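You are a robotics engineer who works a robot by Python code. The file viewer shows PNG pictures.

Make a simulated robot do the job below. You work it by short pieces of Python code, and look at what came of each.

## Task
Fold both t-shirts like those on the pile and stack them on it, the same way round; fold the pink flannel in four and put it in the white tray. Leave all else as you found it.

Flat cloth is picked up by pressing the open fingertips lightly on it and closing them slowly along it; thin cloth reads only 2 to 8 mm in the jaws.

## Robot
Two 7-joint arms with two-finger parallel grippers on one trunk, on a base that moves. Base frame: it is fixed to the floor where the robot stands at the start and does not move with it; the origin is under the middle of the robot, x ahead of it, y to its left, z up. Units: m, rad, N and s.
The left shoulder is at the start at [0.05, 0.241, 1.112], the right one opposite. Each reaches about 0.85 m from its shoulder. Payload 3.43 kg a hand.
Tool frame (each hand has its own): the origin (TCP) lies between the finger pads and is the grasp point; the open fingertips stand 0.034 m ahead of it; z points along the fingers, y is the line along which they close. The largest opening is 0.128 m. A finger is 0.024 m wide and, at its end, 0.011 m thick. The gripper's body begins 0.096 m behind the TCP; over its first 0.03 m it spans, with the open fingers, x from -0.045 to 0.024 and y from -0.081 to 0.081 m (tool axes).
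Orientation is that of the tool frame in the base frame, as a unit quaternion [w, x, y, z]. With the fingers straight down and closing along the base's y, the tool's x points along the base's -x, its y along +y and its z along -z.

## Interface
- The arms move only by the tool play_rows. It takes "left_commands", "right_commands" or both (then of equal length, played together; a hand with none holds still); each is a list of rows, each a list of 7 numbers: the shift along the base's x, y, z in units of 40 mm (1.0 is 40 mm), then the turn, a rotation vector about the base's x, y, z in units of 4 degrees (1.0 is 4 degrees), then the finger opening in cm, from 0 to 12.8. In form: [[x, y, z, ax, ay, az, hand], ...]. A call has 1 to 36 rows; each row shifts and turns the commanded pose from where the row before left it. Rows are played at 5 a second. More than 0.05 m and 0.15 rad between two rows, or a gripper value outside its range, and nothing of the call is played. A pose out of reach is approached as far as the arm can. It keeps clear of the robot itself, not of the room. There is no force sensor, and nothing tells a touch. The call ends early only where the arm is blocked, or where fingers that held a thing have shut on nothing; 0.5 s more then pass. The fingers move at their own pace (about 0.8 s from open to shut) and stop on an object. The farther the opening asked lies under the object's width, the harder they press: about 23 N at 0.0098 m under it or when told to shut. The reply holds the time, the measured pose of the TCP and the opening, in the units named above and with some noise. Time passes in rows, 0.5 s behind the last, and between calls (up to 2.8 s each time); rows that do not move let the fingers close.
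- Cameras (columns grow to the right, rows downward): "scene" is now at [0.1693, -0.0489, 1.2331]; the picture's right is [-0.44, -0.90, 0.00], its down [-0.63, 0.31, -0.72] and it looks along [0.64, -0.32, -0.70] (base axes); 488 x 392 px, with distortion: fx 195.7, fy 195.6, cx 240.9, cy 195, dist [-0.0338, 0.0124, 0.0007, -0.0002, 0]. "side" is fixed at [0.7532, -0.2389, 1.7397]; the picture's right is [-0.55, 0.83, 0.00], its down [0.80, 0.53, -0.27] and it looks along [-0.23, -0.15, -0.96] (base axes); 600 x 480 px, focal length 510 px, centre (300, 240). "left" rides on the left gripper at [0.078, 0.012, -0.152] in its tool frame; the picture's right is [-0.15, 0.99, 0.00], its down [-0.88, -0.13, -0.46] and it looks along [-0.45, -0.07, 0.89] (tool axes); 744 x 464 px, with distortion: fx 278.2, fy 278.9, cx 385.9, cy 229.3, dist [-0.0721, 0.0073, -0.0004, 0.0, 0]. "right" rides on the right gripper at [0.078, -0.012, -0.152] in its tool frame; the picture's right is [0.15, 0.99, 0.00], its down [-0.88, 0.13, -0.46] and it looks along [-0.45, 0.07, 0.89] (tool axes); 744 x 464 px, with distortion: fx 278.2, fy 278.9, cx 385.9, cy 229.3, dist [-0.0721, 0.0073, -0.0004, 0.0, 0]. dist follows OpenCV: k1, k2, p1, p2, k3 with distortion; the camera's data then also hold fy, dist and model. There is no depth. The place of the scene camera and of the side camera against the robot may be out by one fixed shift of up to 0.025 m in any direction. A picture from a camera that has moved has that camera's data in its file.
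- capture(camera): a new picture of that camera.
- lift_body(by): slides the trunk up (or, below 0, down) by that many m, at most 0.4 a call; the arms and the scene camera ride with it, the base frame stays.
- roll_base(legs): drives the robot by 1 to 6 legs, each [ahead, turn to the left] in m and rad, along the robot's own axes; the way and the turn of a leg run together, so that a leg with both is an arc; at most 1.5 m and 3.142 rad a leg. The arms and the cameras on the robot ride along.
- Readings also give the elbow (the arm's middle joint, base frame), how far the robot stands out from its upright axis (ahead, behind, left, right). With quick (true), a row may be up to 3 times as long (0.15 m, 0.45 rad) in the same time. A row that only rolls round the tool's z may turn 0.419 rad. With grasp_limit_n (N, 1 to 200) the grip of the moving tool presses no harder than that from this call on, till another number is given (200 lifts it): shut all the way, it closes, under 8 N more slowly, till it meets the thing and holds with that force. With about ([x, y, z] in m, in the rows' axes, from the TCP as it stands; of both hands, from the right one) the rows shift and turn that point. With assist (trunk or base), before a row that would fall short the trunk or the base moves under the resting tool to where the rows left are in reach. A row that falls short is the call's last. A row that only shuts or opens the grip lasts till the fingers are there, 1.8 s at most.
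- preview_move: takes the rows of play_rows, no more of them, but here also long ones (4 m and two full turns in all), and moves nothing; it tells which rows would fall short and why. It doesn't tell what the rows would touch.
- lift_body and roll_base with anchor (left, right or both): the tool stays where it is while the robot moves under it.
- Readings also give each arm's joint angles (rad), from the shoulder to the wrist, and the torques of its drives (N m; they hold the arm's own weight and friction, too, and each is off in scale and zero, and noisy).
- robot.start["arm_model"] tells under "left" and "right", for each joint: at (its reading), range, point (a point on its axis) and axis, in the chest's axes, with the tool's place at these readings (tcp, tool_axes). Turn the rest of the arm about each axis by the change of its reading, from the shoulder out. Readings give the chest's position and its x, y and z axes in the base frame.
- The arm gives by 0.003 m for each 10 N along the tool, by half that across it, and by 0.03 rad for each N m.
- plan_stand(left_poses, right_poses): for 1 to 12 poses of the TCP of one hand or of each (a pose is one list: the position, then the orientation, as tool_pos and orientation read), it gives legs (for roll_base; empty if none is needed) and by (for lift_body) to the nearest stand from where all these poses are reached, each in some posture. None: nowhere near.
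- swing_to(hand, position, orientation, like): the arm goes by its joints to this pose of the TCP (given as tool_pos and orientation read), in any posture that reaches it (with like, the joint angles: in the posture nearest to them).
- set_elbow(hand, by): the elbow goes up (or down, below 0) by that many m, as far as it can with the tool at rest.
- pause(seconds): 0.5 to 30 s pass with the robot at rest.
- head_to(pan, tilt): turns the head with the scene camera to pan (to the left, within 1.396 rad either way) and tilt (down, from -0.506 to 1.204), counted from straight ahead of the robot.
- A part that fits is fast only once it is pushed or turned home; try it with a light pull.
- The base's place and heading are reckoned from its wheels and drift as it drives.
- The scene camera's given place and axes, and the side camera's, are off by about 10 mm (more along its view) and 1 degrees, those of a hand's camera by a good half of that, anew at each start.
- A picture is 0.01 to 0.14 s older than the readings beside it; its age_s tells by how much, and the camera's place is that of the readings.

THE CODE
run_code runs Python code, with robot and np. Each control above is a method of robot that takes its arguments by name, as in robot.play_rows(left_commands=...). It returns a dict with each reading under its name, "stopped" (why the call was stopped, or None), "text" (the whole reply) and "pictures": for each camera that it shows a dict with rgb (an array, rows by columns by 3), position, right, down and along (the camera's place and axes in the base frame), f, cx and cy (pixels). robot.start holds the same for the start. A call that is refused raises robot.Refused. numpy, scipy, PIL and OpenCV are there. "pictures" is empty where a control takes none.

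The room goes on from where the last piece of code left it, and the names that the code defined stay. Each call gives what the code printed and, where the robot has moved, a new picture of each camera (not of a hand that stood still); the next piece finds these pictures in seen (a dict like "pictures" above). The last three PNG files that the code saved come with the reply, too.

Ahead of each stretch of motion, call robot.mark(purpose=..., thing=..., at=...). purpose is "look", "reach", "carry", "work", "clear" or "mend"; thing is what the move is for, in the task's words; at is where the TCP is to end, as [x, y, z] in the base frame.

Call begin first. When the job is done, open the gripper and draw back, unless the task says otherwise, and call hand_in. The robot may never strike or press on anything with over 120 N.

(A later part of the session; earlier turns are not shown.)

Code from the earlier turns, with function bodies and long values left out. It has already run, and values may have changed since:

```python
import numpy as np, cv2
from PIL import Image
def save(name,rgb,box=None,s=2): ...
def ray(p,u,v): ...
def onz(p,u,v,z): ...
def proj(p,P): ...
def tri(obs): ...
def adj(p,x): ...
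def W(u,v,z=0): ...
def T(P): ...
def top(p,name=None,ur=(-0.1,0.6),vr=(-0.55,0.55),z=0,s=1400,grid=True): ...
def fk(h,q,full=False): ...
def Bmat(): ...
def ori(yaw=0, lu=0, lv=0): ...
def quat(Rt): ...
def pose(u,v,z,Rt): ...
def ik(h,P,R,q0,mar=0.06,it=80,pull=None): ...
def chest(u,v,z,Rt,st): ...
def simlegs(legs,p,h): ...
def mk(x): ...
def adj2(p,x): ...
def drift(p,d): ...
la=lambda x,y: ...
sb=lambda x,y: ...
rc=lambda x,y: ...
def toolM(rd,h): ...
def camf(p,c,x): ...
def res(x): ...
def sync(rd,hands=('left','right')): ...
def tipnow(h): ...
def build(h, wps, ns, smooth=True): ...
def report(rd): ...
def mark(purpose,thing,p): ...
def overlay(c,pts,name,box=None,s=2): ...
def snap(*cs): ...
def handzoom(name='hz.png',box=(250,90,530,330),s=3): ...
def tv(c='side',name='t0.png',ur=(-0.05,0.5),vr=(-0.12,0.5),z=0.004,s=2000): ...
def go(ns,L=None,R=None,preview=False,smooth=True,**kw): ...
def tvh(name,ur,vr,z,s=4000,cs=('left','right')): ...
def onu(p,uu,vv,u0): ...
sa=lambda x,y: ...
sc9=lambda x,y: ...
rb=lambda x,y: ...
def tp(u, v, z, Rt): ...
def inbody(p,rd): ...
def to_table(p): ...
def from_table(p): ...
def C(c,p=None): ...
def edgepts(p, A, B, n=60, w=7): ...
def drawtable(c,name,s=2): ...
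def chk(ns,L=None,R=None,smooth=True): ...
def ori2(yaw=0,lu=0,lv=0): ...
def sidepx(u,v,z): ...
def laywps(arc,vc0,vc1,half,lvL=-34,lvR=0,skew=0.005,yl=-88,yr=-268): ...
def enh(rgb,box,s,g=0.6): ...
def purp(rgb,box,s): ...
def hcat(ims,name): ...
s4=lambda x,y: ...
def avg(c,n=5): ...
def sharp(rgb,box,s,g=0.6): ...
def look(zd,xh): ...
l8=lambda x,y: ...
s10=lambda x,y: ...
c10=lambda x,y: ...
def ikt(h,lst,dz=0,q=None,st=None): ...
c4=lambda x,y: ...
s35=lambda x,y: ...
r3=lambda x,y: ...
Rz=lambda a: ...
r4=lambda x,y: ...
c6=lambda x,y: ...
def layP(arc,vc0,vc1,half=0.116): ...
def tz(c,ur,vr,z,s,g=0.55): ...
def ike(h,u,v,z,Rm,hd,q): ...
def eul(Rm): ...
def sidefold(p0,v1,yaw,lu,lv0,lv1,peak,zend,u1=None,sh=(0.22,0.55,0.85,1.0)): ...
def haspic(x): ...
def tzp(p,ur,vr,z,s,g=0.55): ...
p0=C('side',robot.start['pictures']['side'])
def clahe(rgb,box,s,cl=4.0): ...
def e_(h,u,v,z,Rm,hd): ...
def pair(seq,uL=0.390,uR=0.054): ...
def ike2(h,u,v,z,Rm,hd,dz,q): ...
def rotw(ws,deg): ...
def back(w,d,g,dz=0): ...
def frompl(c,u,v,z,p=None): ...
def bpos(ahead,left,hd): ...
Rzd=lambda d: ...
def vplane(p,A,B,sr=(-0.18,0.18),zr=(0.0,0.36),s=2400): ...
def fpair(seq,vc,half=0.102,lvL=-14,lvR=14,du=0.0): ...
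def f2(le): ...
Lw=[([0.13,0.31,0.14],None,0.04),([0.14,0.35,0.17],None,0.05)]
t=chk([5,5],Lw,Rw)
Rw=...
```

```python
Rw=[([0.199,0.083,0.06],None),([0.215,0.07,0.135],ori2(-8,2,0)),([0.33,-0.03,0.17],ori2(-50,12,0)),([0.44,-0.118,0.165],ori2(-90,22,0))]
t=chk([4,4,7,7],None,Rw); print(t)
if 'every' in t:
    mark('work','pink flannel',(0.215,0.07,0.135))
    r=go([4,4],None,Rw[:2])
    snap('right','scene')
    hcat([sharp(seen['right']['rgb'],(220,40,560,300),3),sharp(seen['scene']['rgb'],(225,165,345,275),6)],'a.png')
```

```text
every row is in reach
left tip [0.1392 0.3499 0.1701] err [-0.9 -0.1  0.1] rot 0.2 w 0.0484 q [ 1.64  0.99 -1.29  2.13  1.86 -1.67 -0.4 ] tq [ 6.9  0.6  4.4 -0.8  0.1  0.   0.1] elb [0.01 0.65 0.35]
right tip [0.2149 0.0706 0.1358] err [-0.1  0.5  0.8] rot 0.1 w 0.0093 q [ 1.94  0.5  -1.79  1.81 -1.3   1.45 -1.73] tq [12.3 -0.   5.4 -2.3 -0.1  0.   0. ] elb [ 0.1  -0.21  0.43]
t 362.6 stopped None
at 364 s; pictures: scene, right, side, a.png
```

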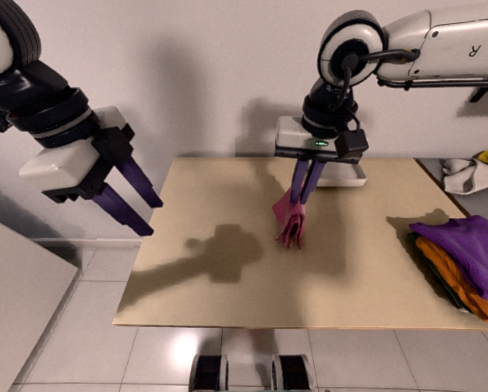

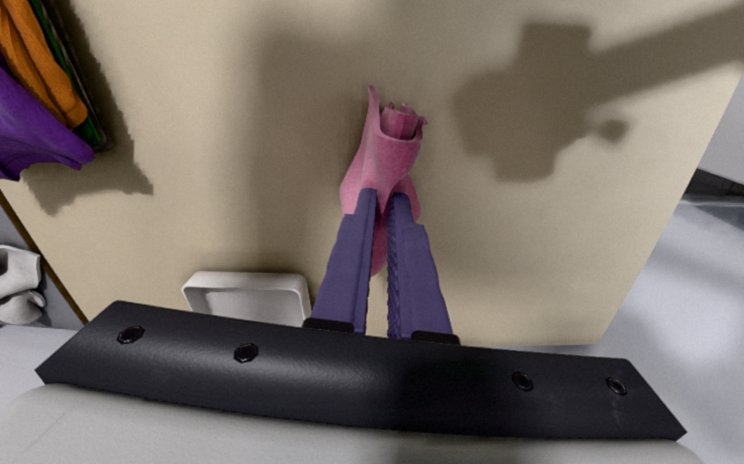

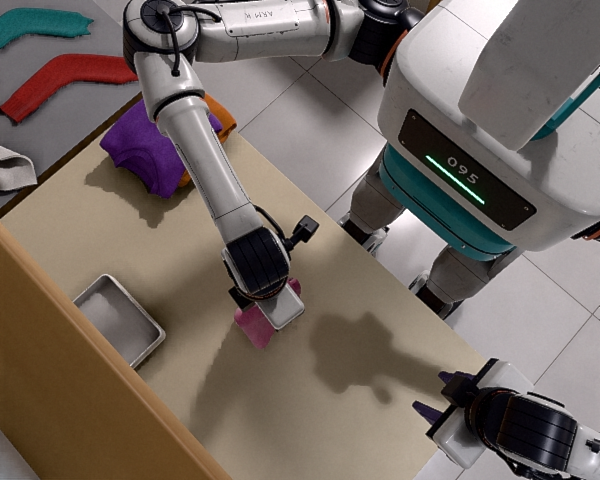

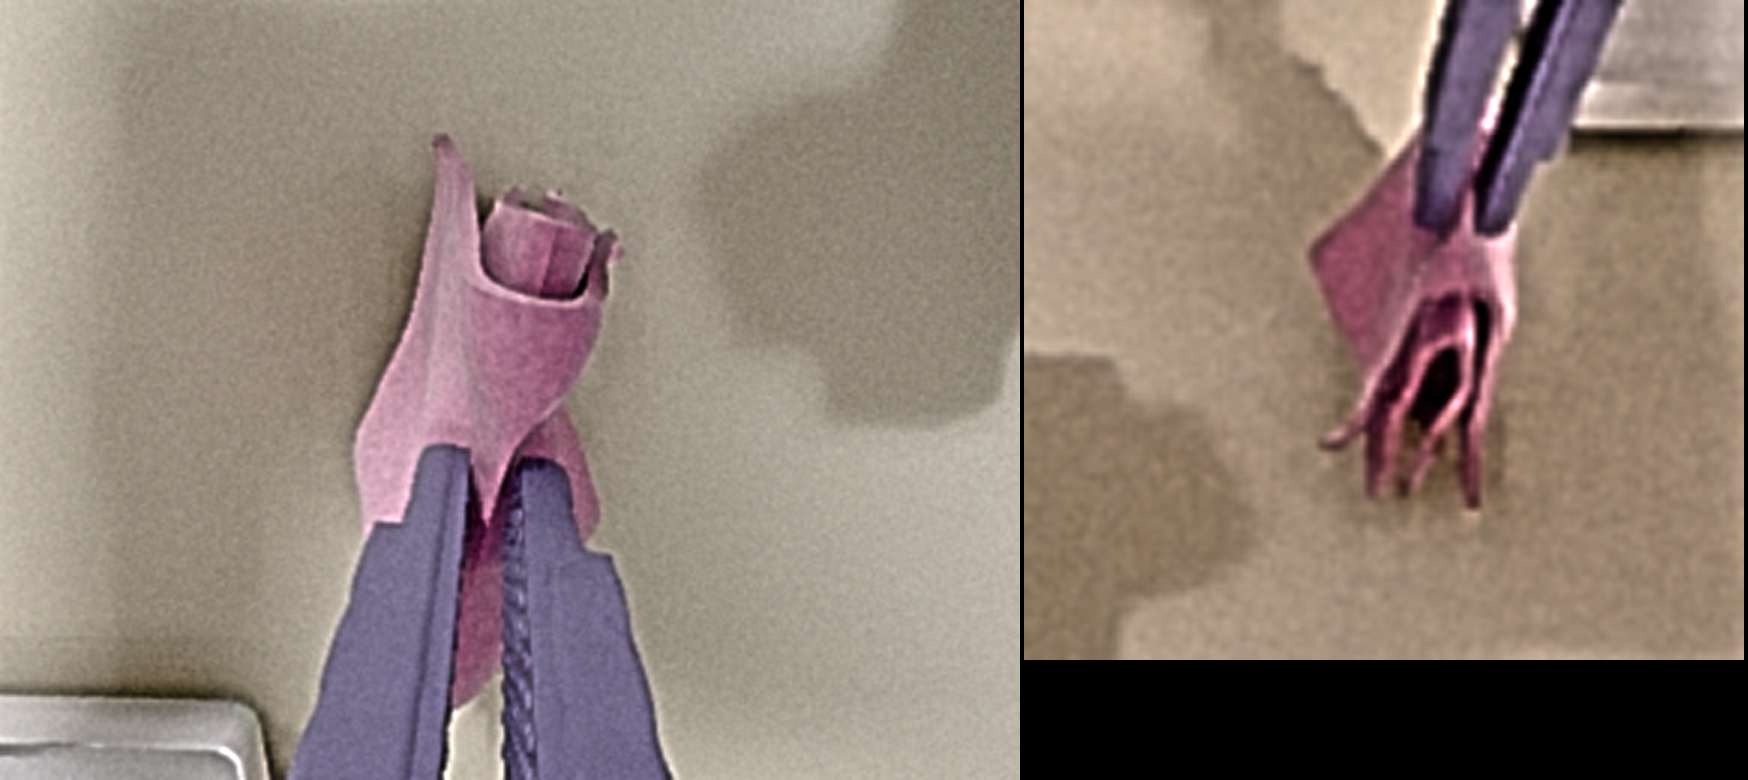

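```python
Rw=[([0.33,-0.03,0.17],ori2(-45,15,0)),([0.44,-0.119,0.155],ori2(-90,32,0))]
mark('carry','pink flannel',(0.42,-0.12,0.035))
r=go([8,8],None,Rw)
for c in ['scene','side','right']: avg(c,4)
hcat([sharp(seen['right']['rgb'],(220,40,560,330),2.6),sharp(seen['scene']['rgb'],(280,100,390,200),7)],'a.png')
hcat([tz('right',(0.34,0.58),(-0.25,0.0),0.035,2400),tz('side',(0.34,0.58),(-0.25,0.0),0.035,2400)],'b.png')
```

```text
left tip [0.1393 0.3503 0.17  ] err [-0.8  0.3  0. ] rot 0.2 w 0.0484 q [ 1.64  0.99 -1.29  2.13  1.86 -1.67 -0.4 ] tq [ 7.   0.3  4.6 -0.9  0.1  0.   0.1] elb [0.01 0.65 0.35]
right tip [ 0.4402 -0.1177  0.1553] err [-0.   1.2  0.2] rot 0.4 w 0.0084 q [ 1.9   0.82 -1.91  1.53 -1.74  1.07 -0.77] tq [13.4 -1.8  6.1 -2.3 -0.4 -0.4 -0. ] elb [ 0.05 -0.29  0.4 ]
t 369.1 stopped None
at 371 s; pictures: scene, right, side, a.png, b.png
```

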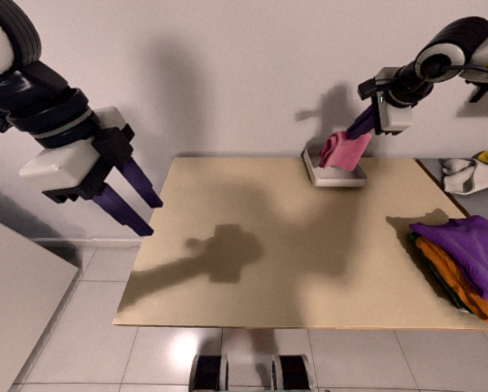

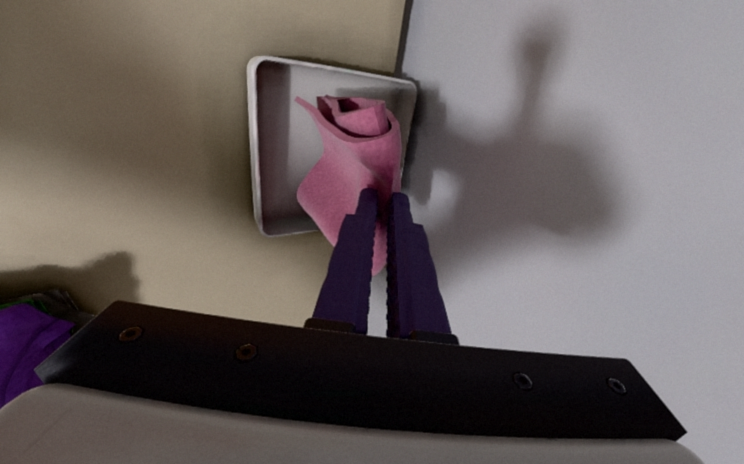

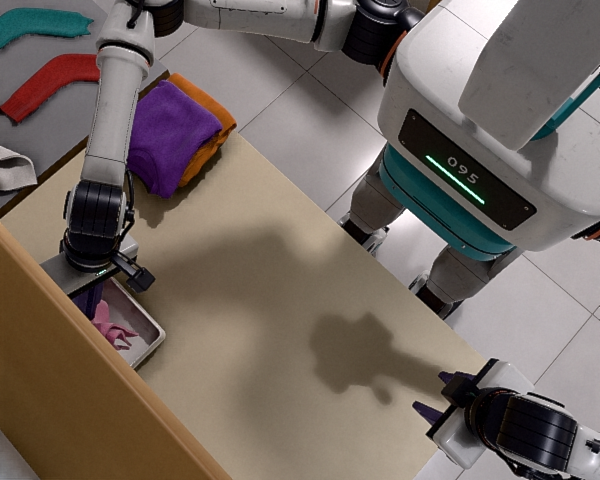

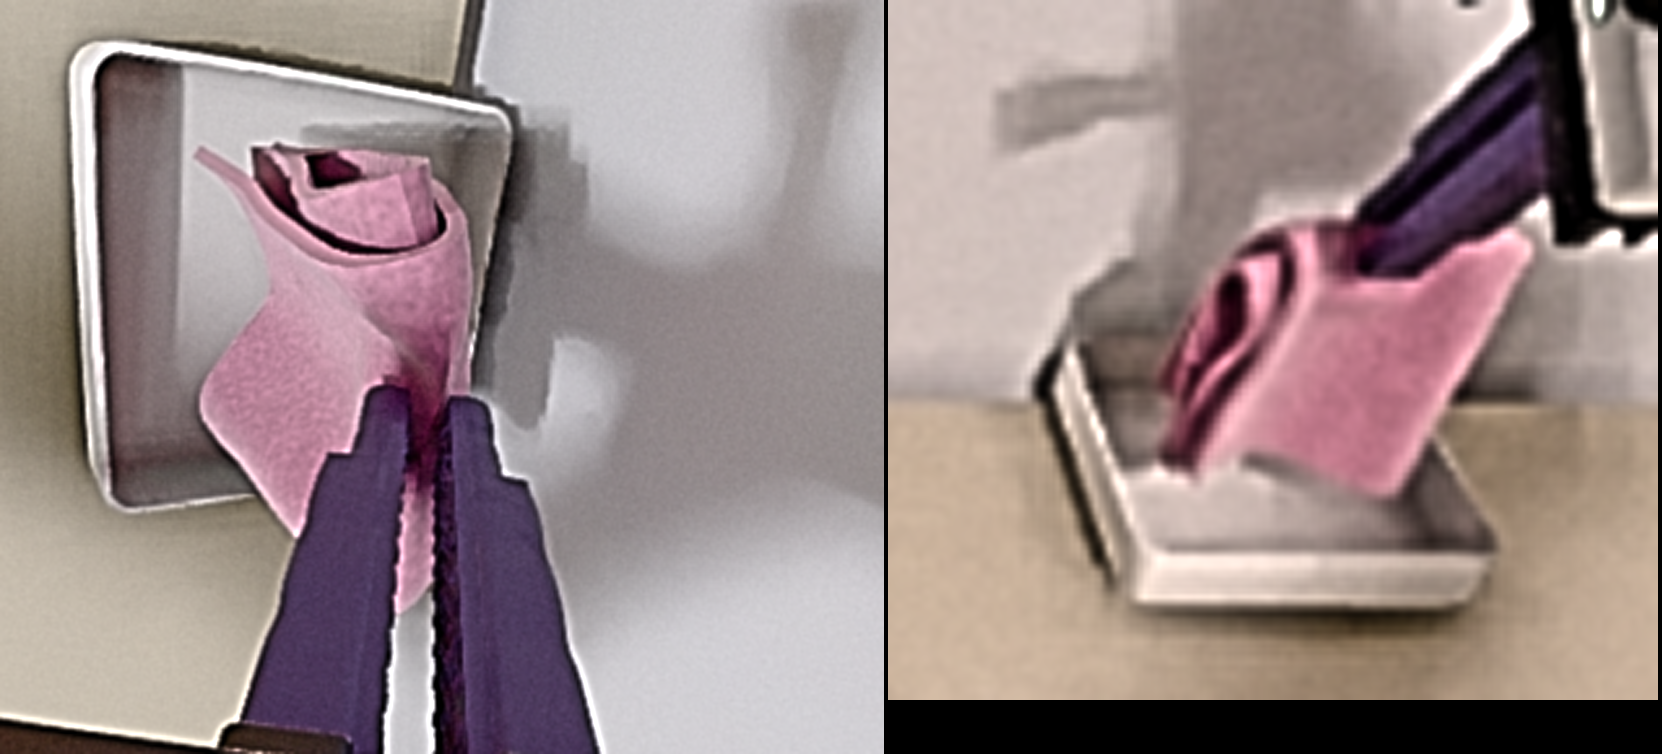

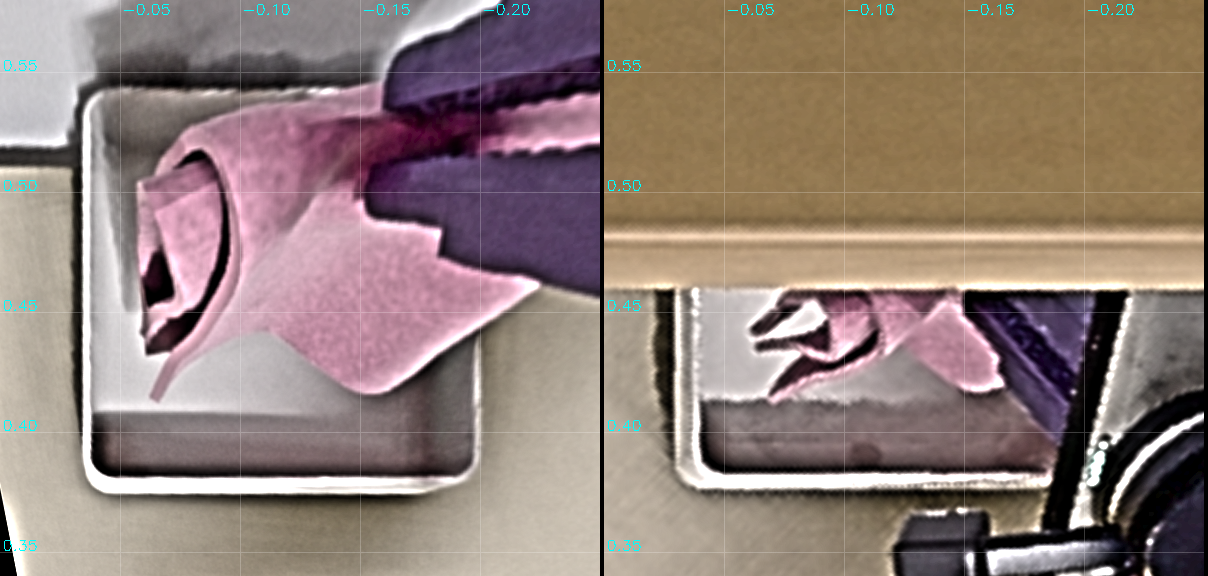

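```python
Rw=[([0.37,-0.119,0.162],ori2(-90,16,0)),([0.328,-0.118,0.142],ori2(-90,6,0)),([0.35,-0.118,0.118],ori2(-90,4,0)),([0.405,-0.118,0.103],ori2(-90,6,0)),([0.455,-0.118,0.080],ori2(-90,12,0)),([0.483,-0.118,0.058],ori2(-90,17,0))]
t=chk([4,3,3,4,4,3],None,Rw); print(t)
if 'every' in t:
    mark('carry','pink flannel',(0.487,-0.118,0.03))
    r=go([4,3,3,4,4,3],None,Rw)
    for c in ['scene','side','right']: avg(c,4)
    hcat([sharp(seen['right']['rgb'],(180,20,520,330),2.5),sharp(seen['scene']['rgb'],(280,110,390,210),7)],'a.png')
    hcat([tz('right',(0.34,0.58),(-0.25,0.0),0.025,2400),tz('side',(0.34,0.58),(-0.25,0.0),0.025,2400)],'b.png')
```

```text
every row is in reach
left tip [0.1394 0.3502 0.17  ] err [-0.7  0.2  0. ] rot 0.2 w 0.0484 q [ 1.64  0.99 -1.29  2.13  1.86 -1.67 -0.4 ] tq [ 6.9  0.4  4.2 -1.   0.1 -0.   0. ] elb [0.01 0.65 0.35]
right tip [ 0.4835 -0.1176  0.0584] err [0.4 0.3 0.4] rot 0.3 w 0.0077 q [ 1.66  0.48 -1.87  0.84 -1.44  1.15 -1.19] tq [15.9 -1.   4.4 -1.9 -0.2 -0.4 -0.1] elb [ 0.12 -0.2   0.35]
t 375.6 stopped None
at 376 s; pictures: scene, right, side, a.png, b.png
```

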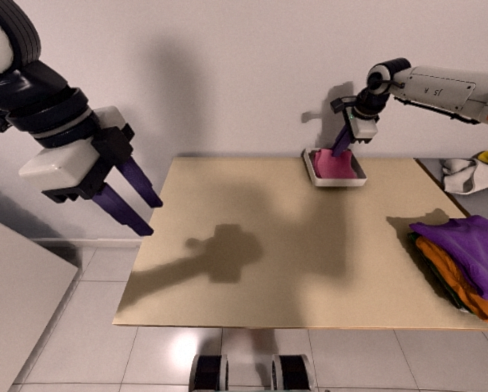

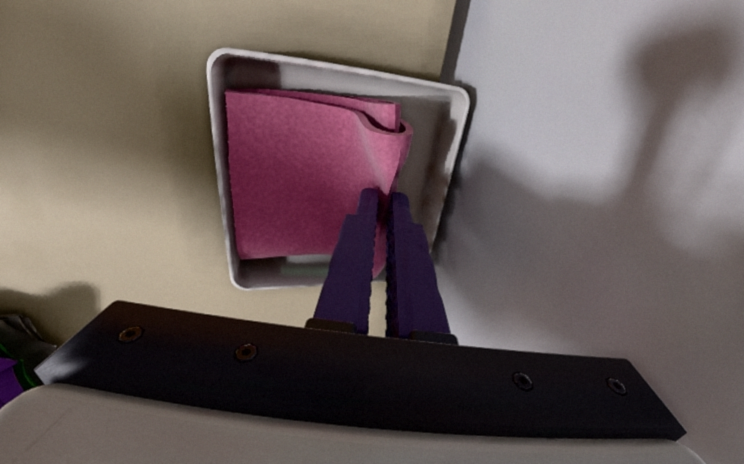

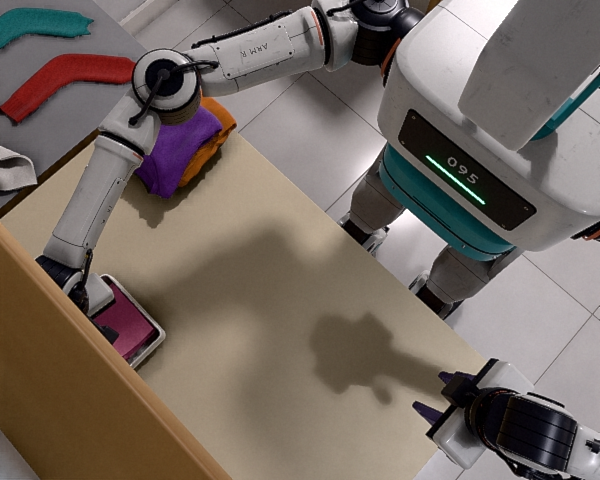

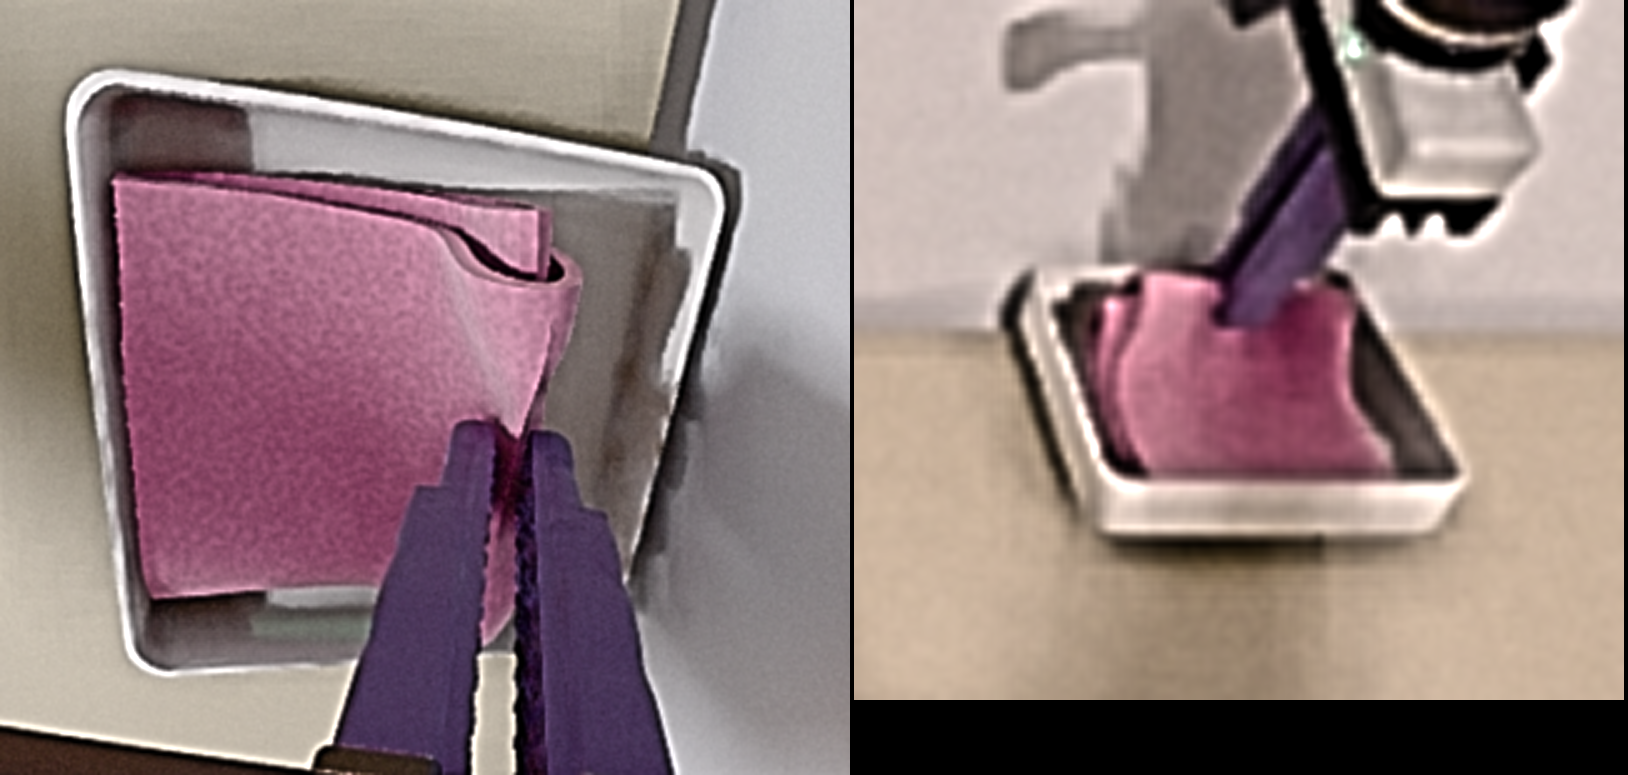

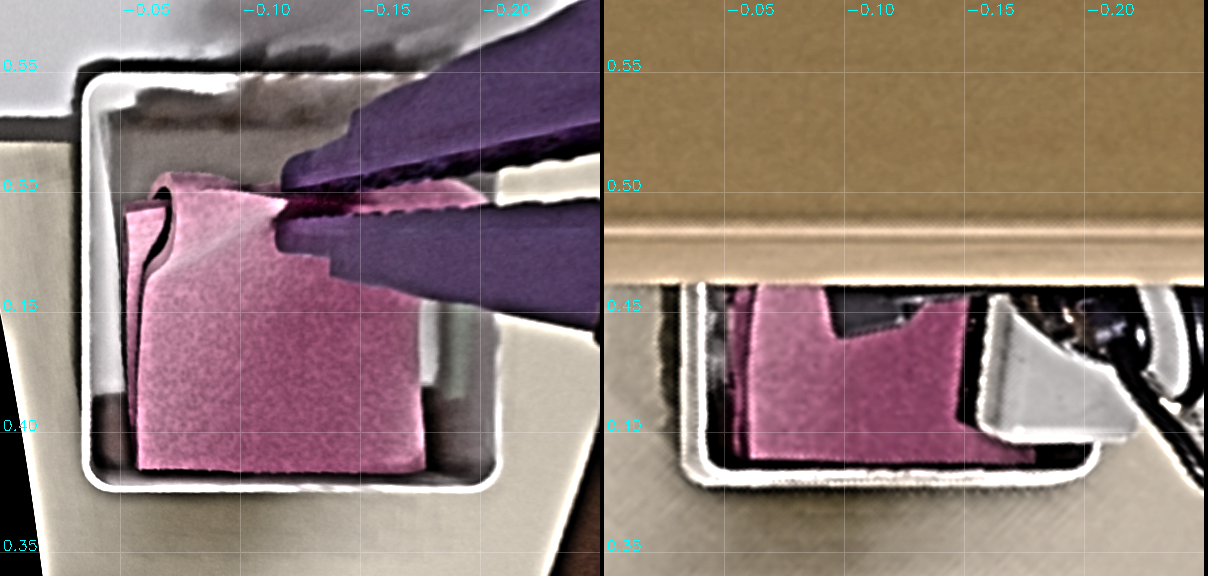

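```python
Rw=[([0.495,-0.119,0.034],ori2(-90,20,0)),([0.497,-0.119,0.037],ori2(-90,21,0),0.026),([0.506,-0.119,0.046],ori2(-90,24,0),0.026),([0.485,-0.119,0.095],ori2(-90,24,0),0.034),([0.40,-0.13,0.16],ori2(-90,18,0),0.05)]
t=chk([3,3,3,3,5],None,Rw); print(t)
if 'every' in t:
    r=go([3],None,Rw[:1])
    mark('clear','pink flannel',(0.40,-0.13,0.16))
    r=go([3,3,3,5],None,Rw[1:])
    for c in ['scene','side','right']: avg(c,5)
    hcat([sharp(seen['right']['rgb'],(260,40,520,290),3),sharp(seen['scene']['rgb'],(290,130,380,200),8)],'a.png')
    hcat([tz('right',(0.34,0.58),(-0.25,0.0),0.02,2400),tz('side',(0.34,0.58),(-0.25,0.0),0.02,2400)],'b.png')
```

```text
every row is in reach
left tip [0.1393 0.3502 0.17  ] err [-0.8  0.2  0. ] rot 0.2 w 0.0484 q [ 1.64  0.99 -1.29  2.13  1.86 -1.67 -0.4 ] tq [ 6.8  0.4  4.5 -0.7  0.1  0.   0.2] elb [0.01 0.65 0.35]
right tip [ 0.4952 -0.1179  0.0347] err [0.1 0.9 0.7] rot 0.4 w 0.0077 q [ 1.61  0.48 -1.88  0.84 -1.48  1.05 -1.18] tq [15.3 -1.2  4.4 -2.1 -0.2 -0.5 -0.1] elb [ 0.12 -0.2   0.34]
t 376.7 stopped None
left tip [0.1394 0.3502 0.1699] err [-0.8  0.2 -0.1] rot 0.3 w 0.0484 q [ 1.64  0.99 -1.29  2.13  1.86 -1.67 -0.4 ] tq [ 7.   0.5  4.8 -0.7  0.1 -0.   0.1] elb [0.01 0.65 0.35]
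right tip [ 0.3998 -0.1295  0.1611] err [-0.4  0.5  1.1] rot 0.3 w 0.0499 q [ 1.95  0.78 -1.91  1.4  -1.48  1.29 -0.95] tq [12.4 -3.1  5.7 -2.5 -0.1 -0.2 -0.1] elb [ 0.06 -0.28  0.42]
t 380.0 stopped None
at 380 s; pictures: scene, right, side, a.png, b.png
```

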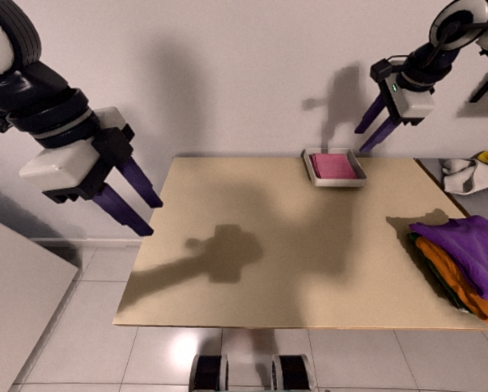

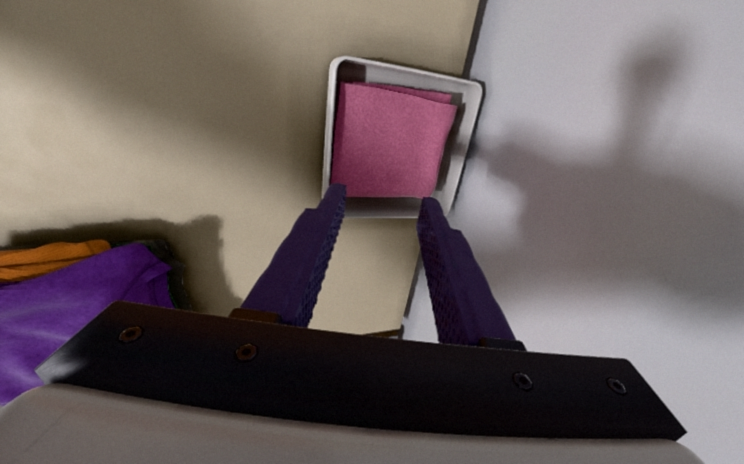

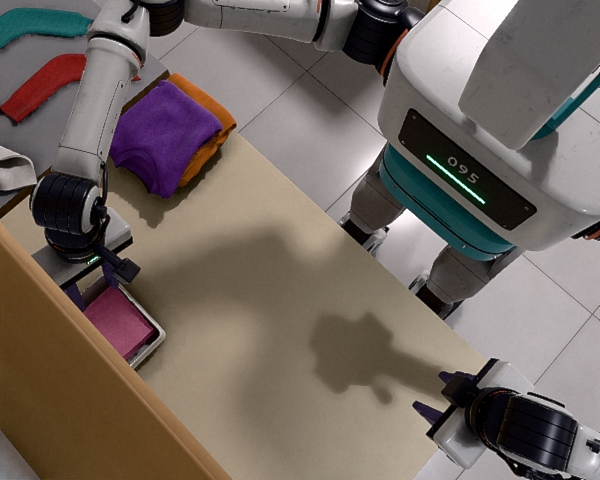

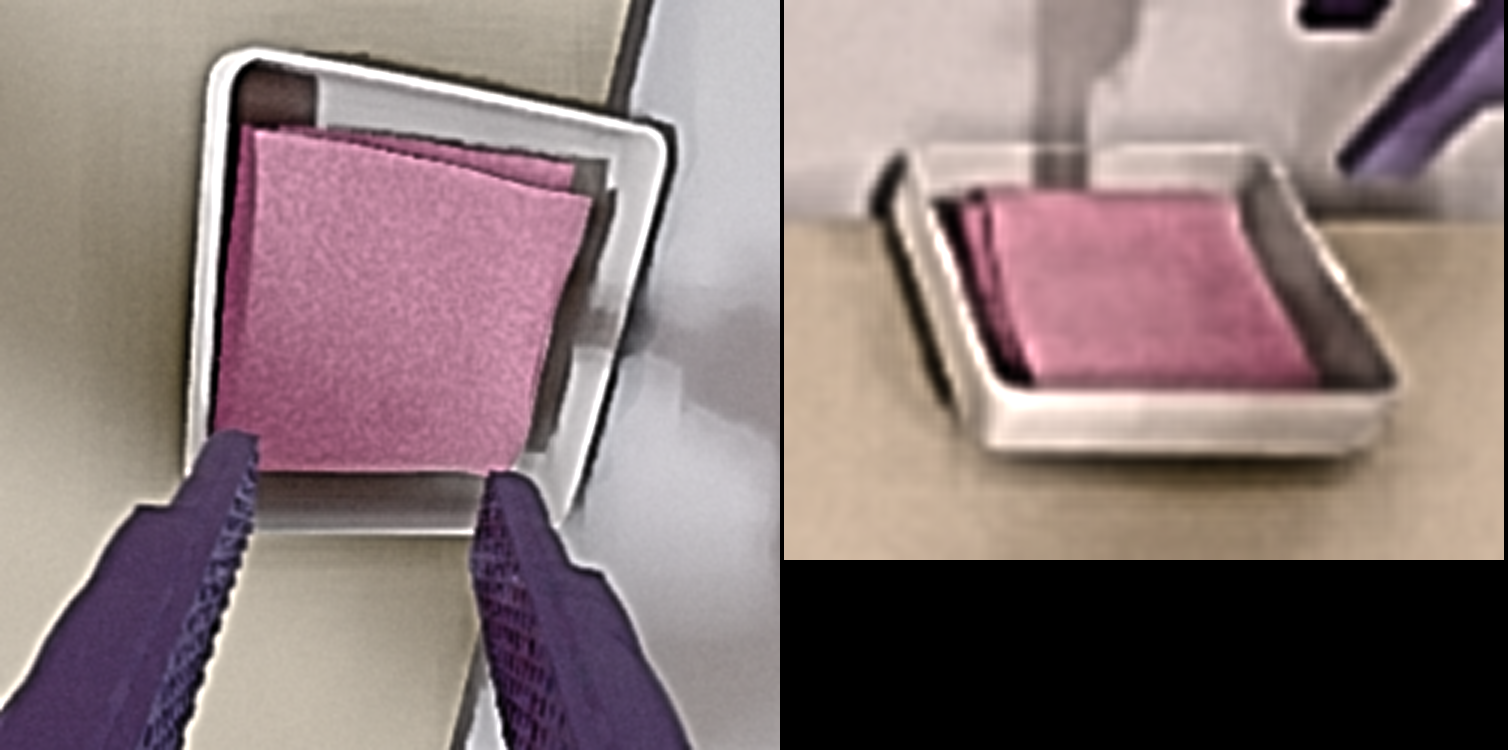

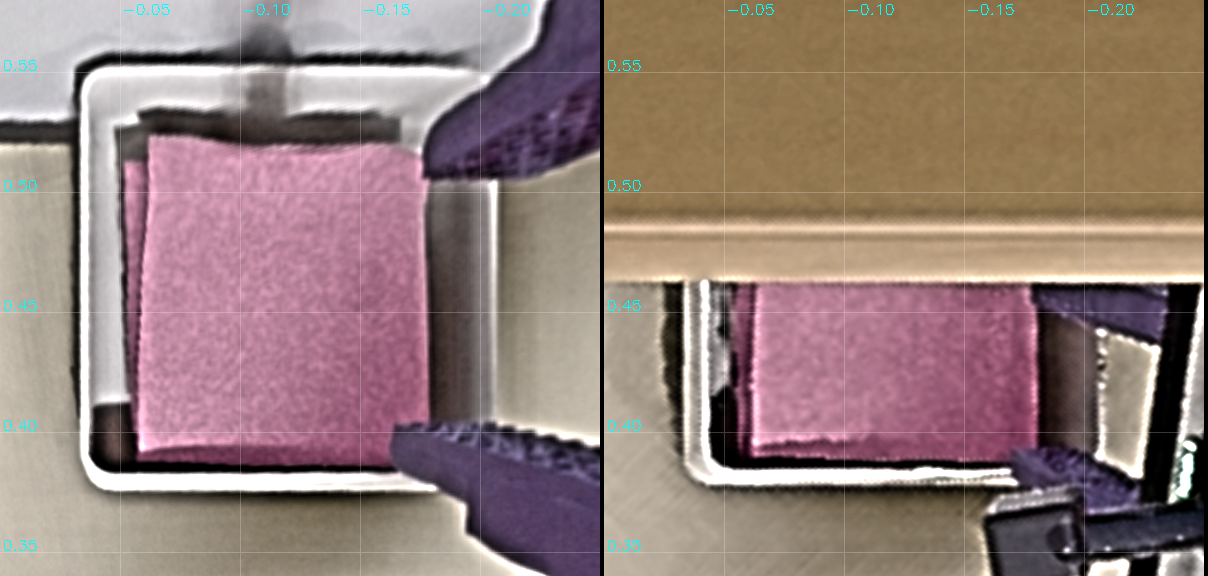

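```python
robot_pause=None
for c in ['scene','side','right']: avg(c,6)
hcat([np.asarray(robot.start['pictures']['side']['rgb']).astype(np.uint8),np.asarray(seen['side']['rgb']).astype(np.uint8)],'a.png')
hcat([tz('side',(-0.04,0.28),(-0.45,-0.17),0.075,2000),tzp(p0,(-0.04,0.28),(-0.45,-0.17),0.03,2000)],'b.png')
hcat([sharp(seen['scene']['rgb'],(395,200,488,330),6),sharp(seen['right']['rgb'],(0,200,220,410),3.6)],'c.png')
```

```text
at 380 s; pictures: a.png, b.png, c.png
```

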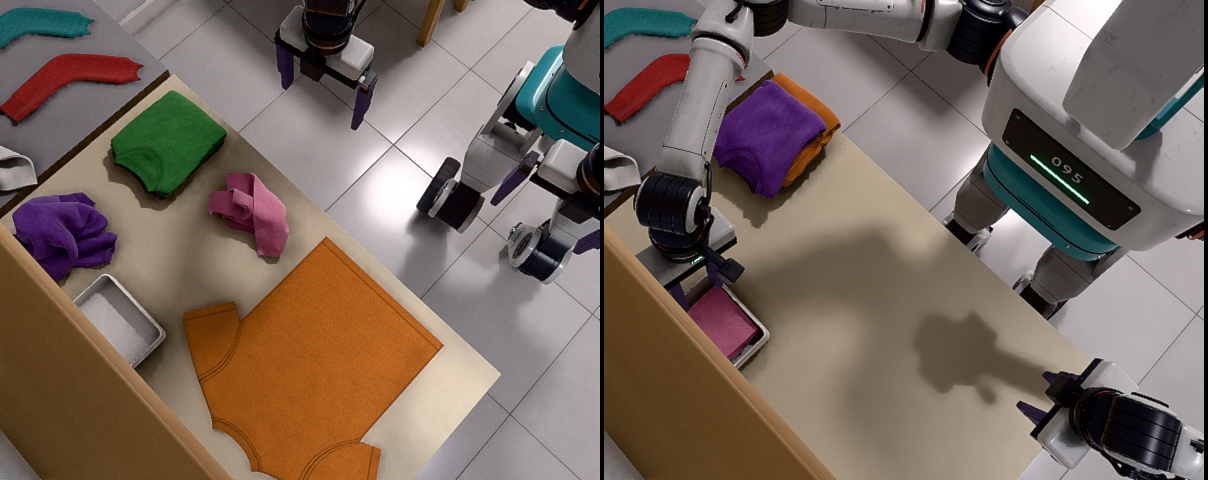

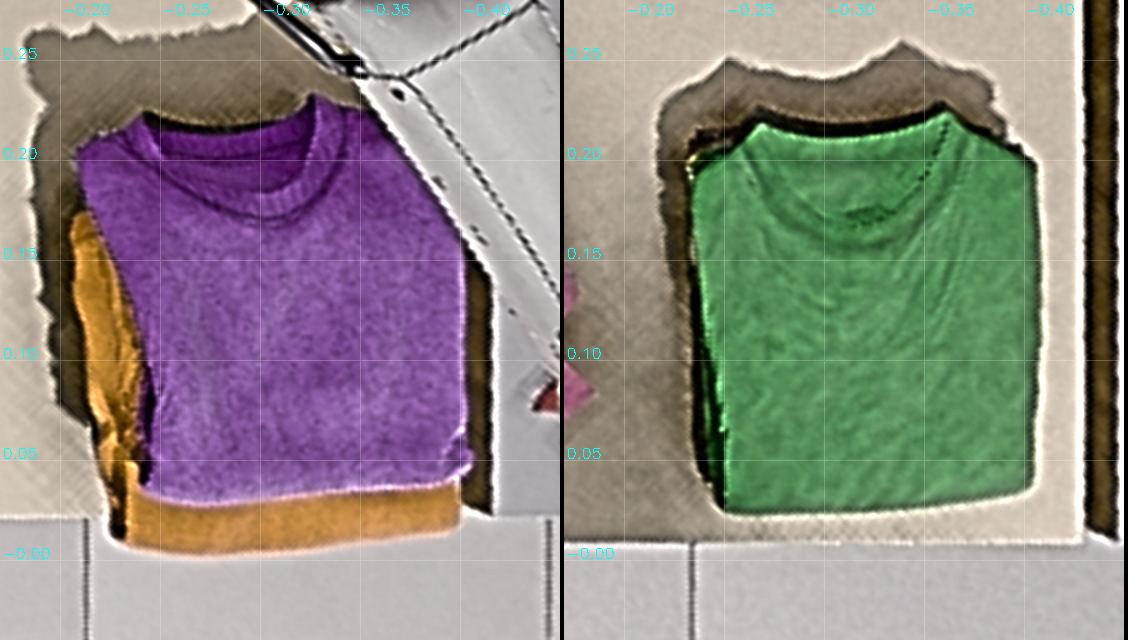

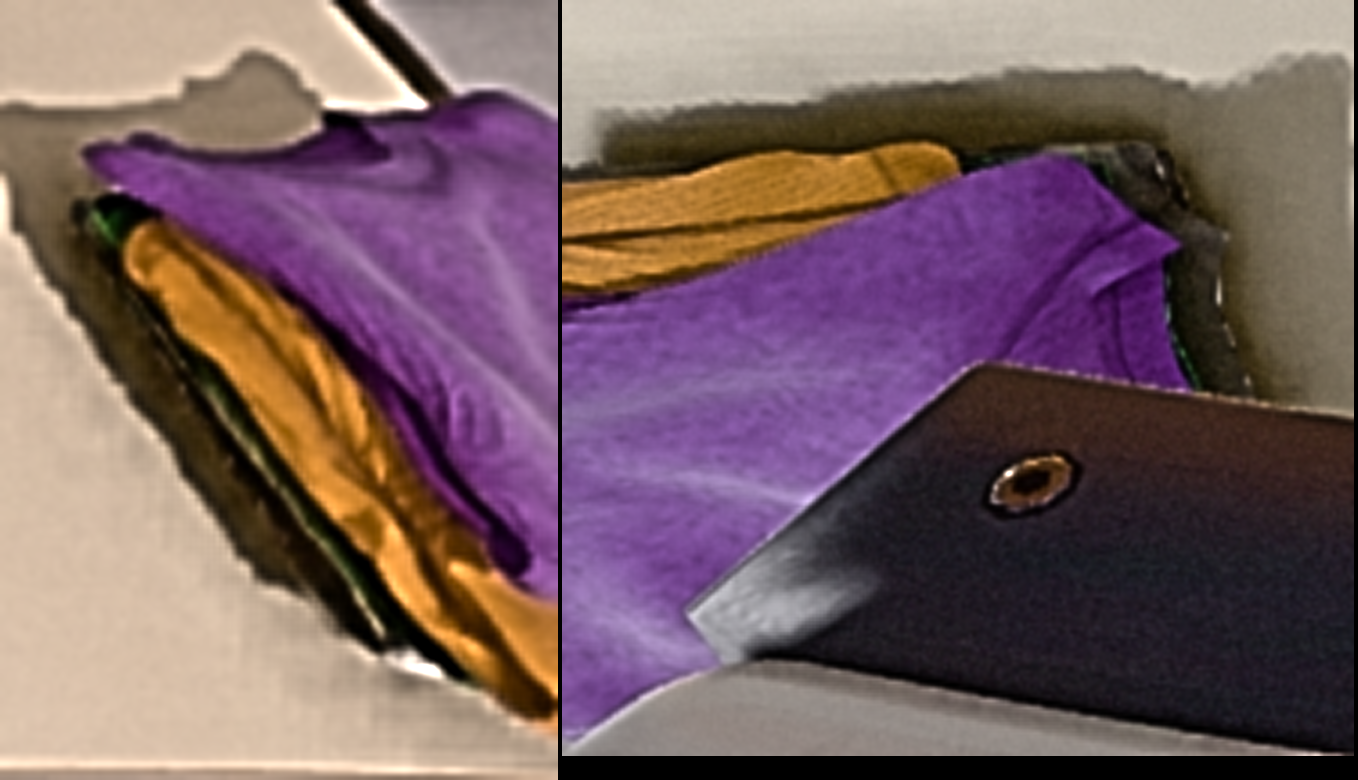

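Request:
hand_in()

```text
Handed in.
```

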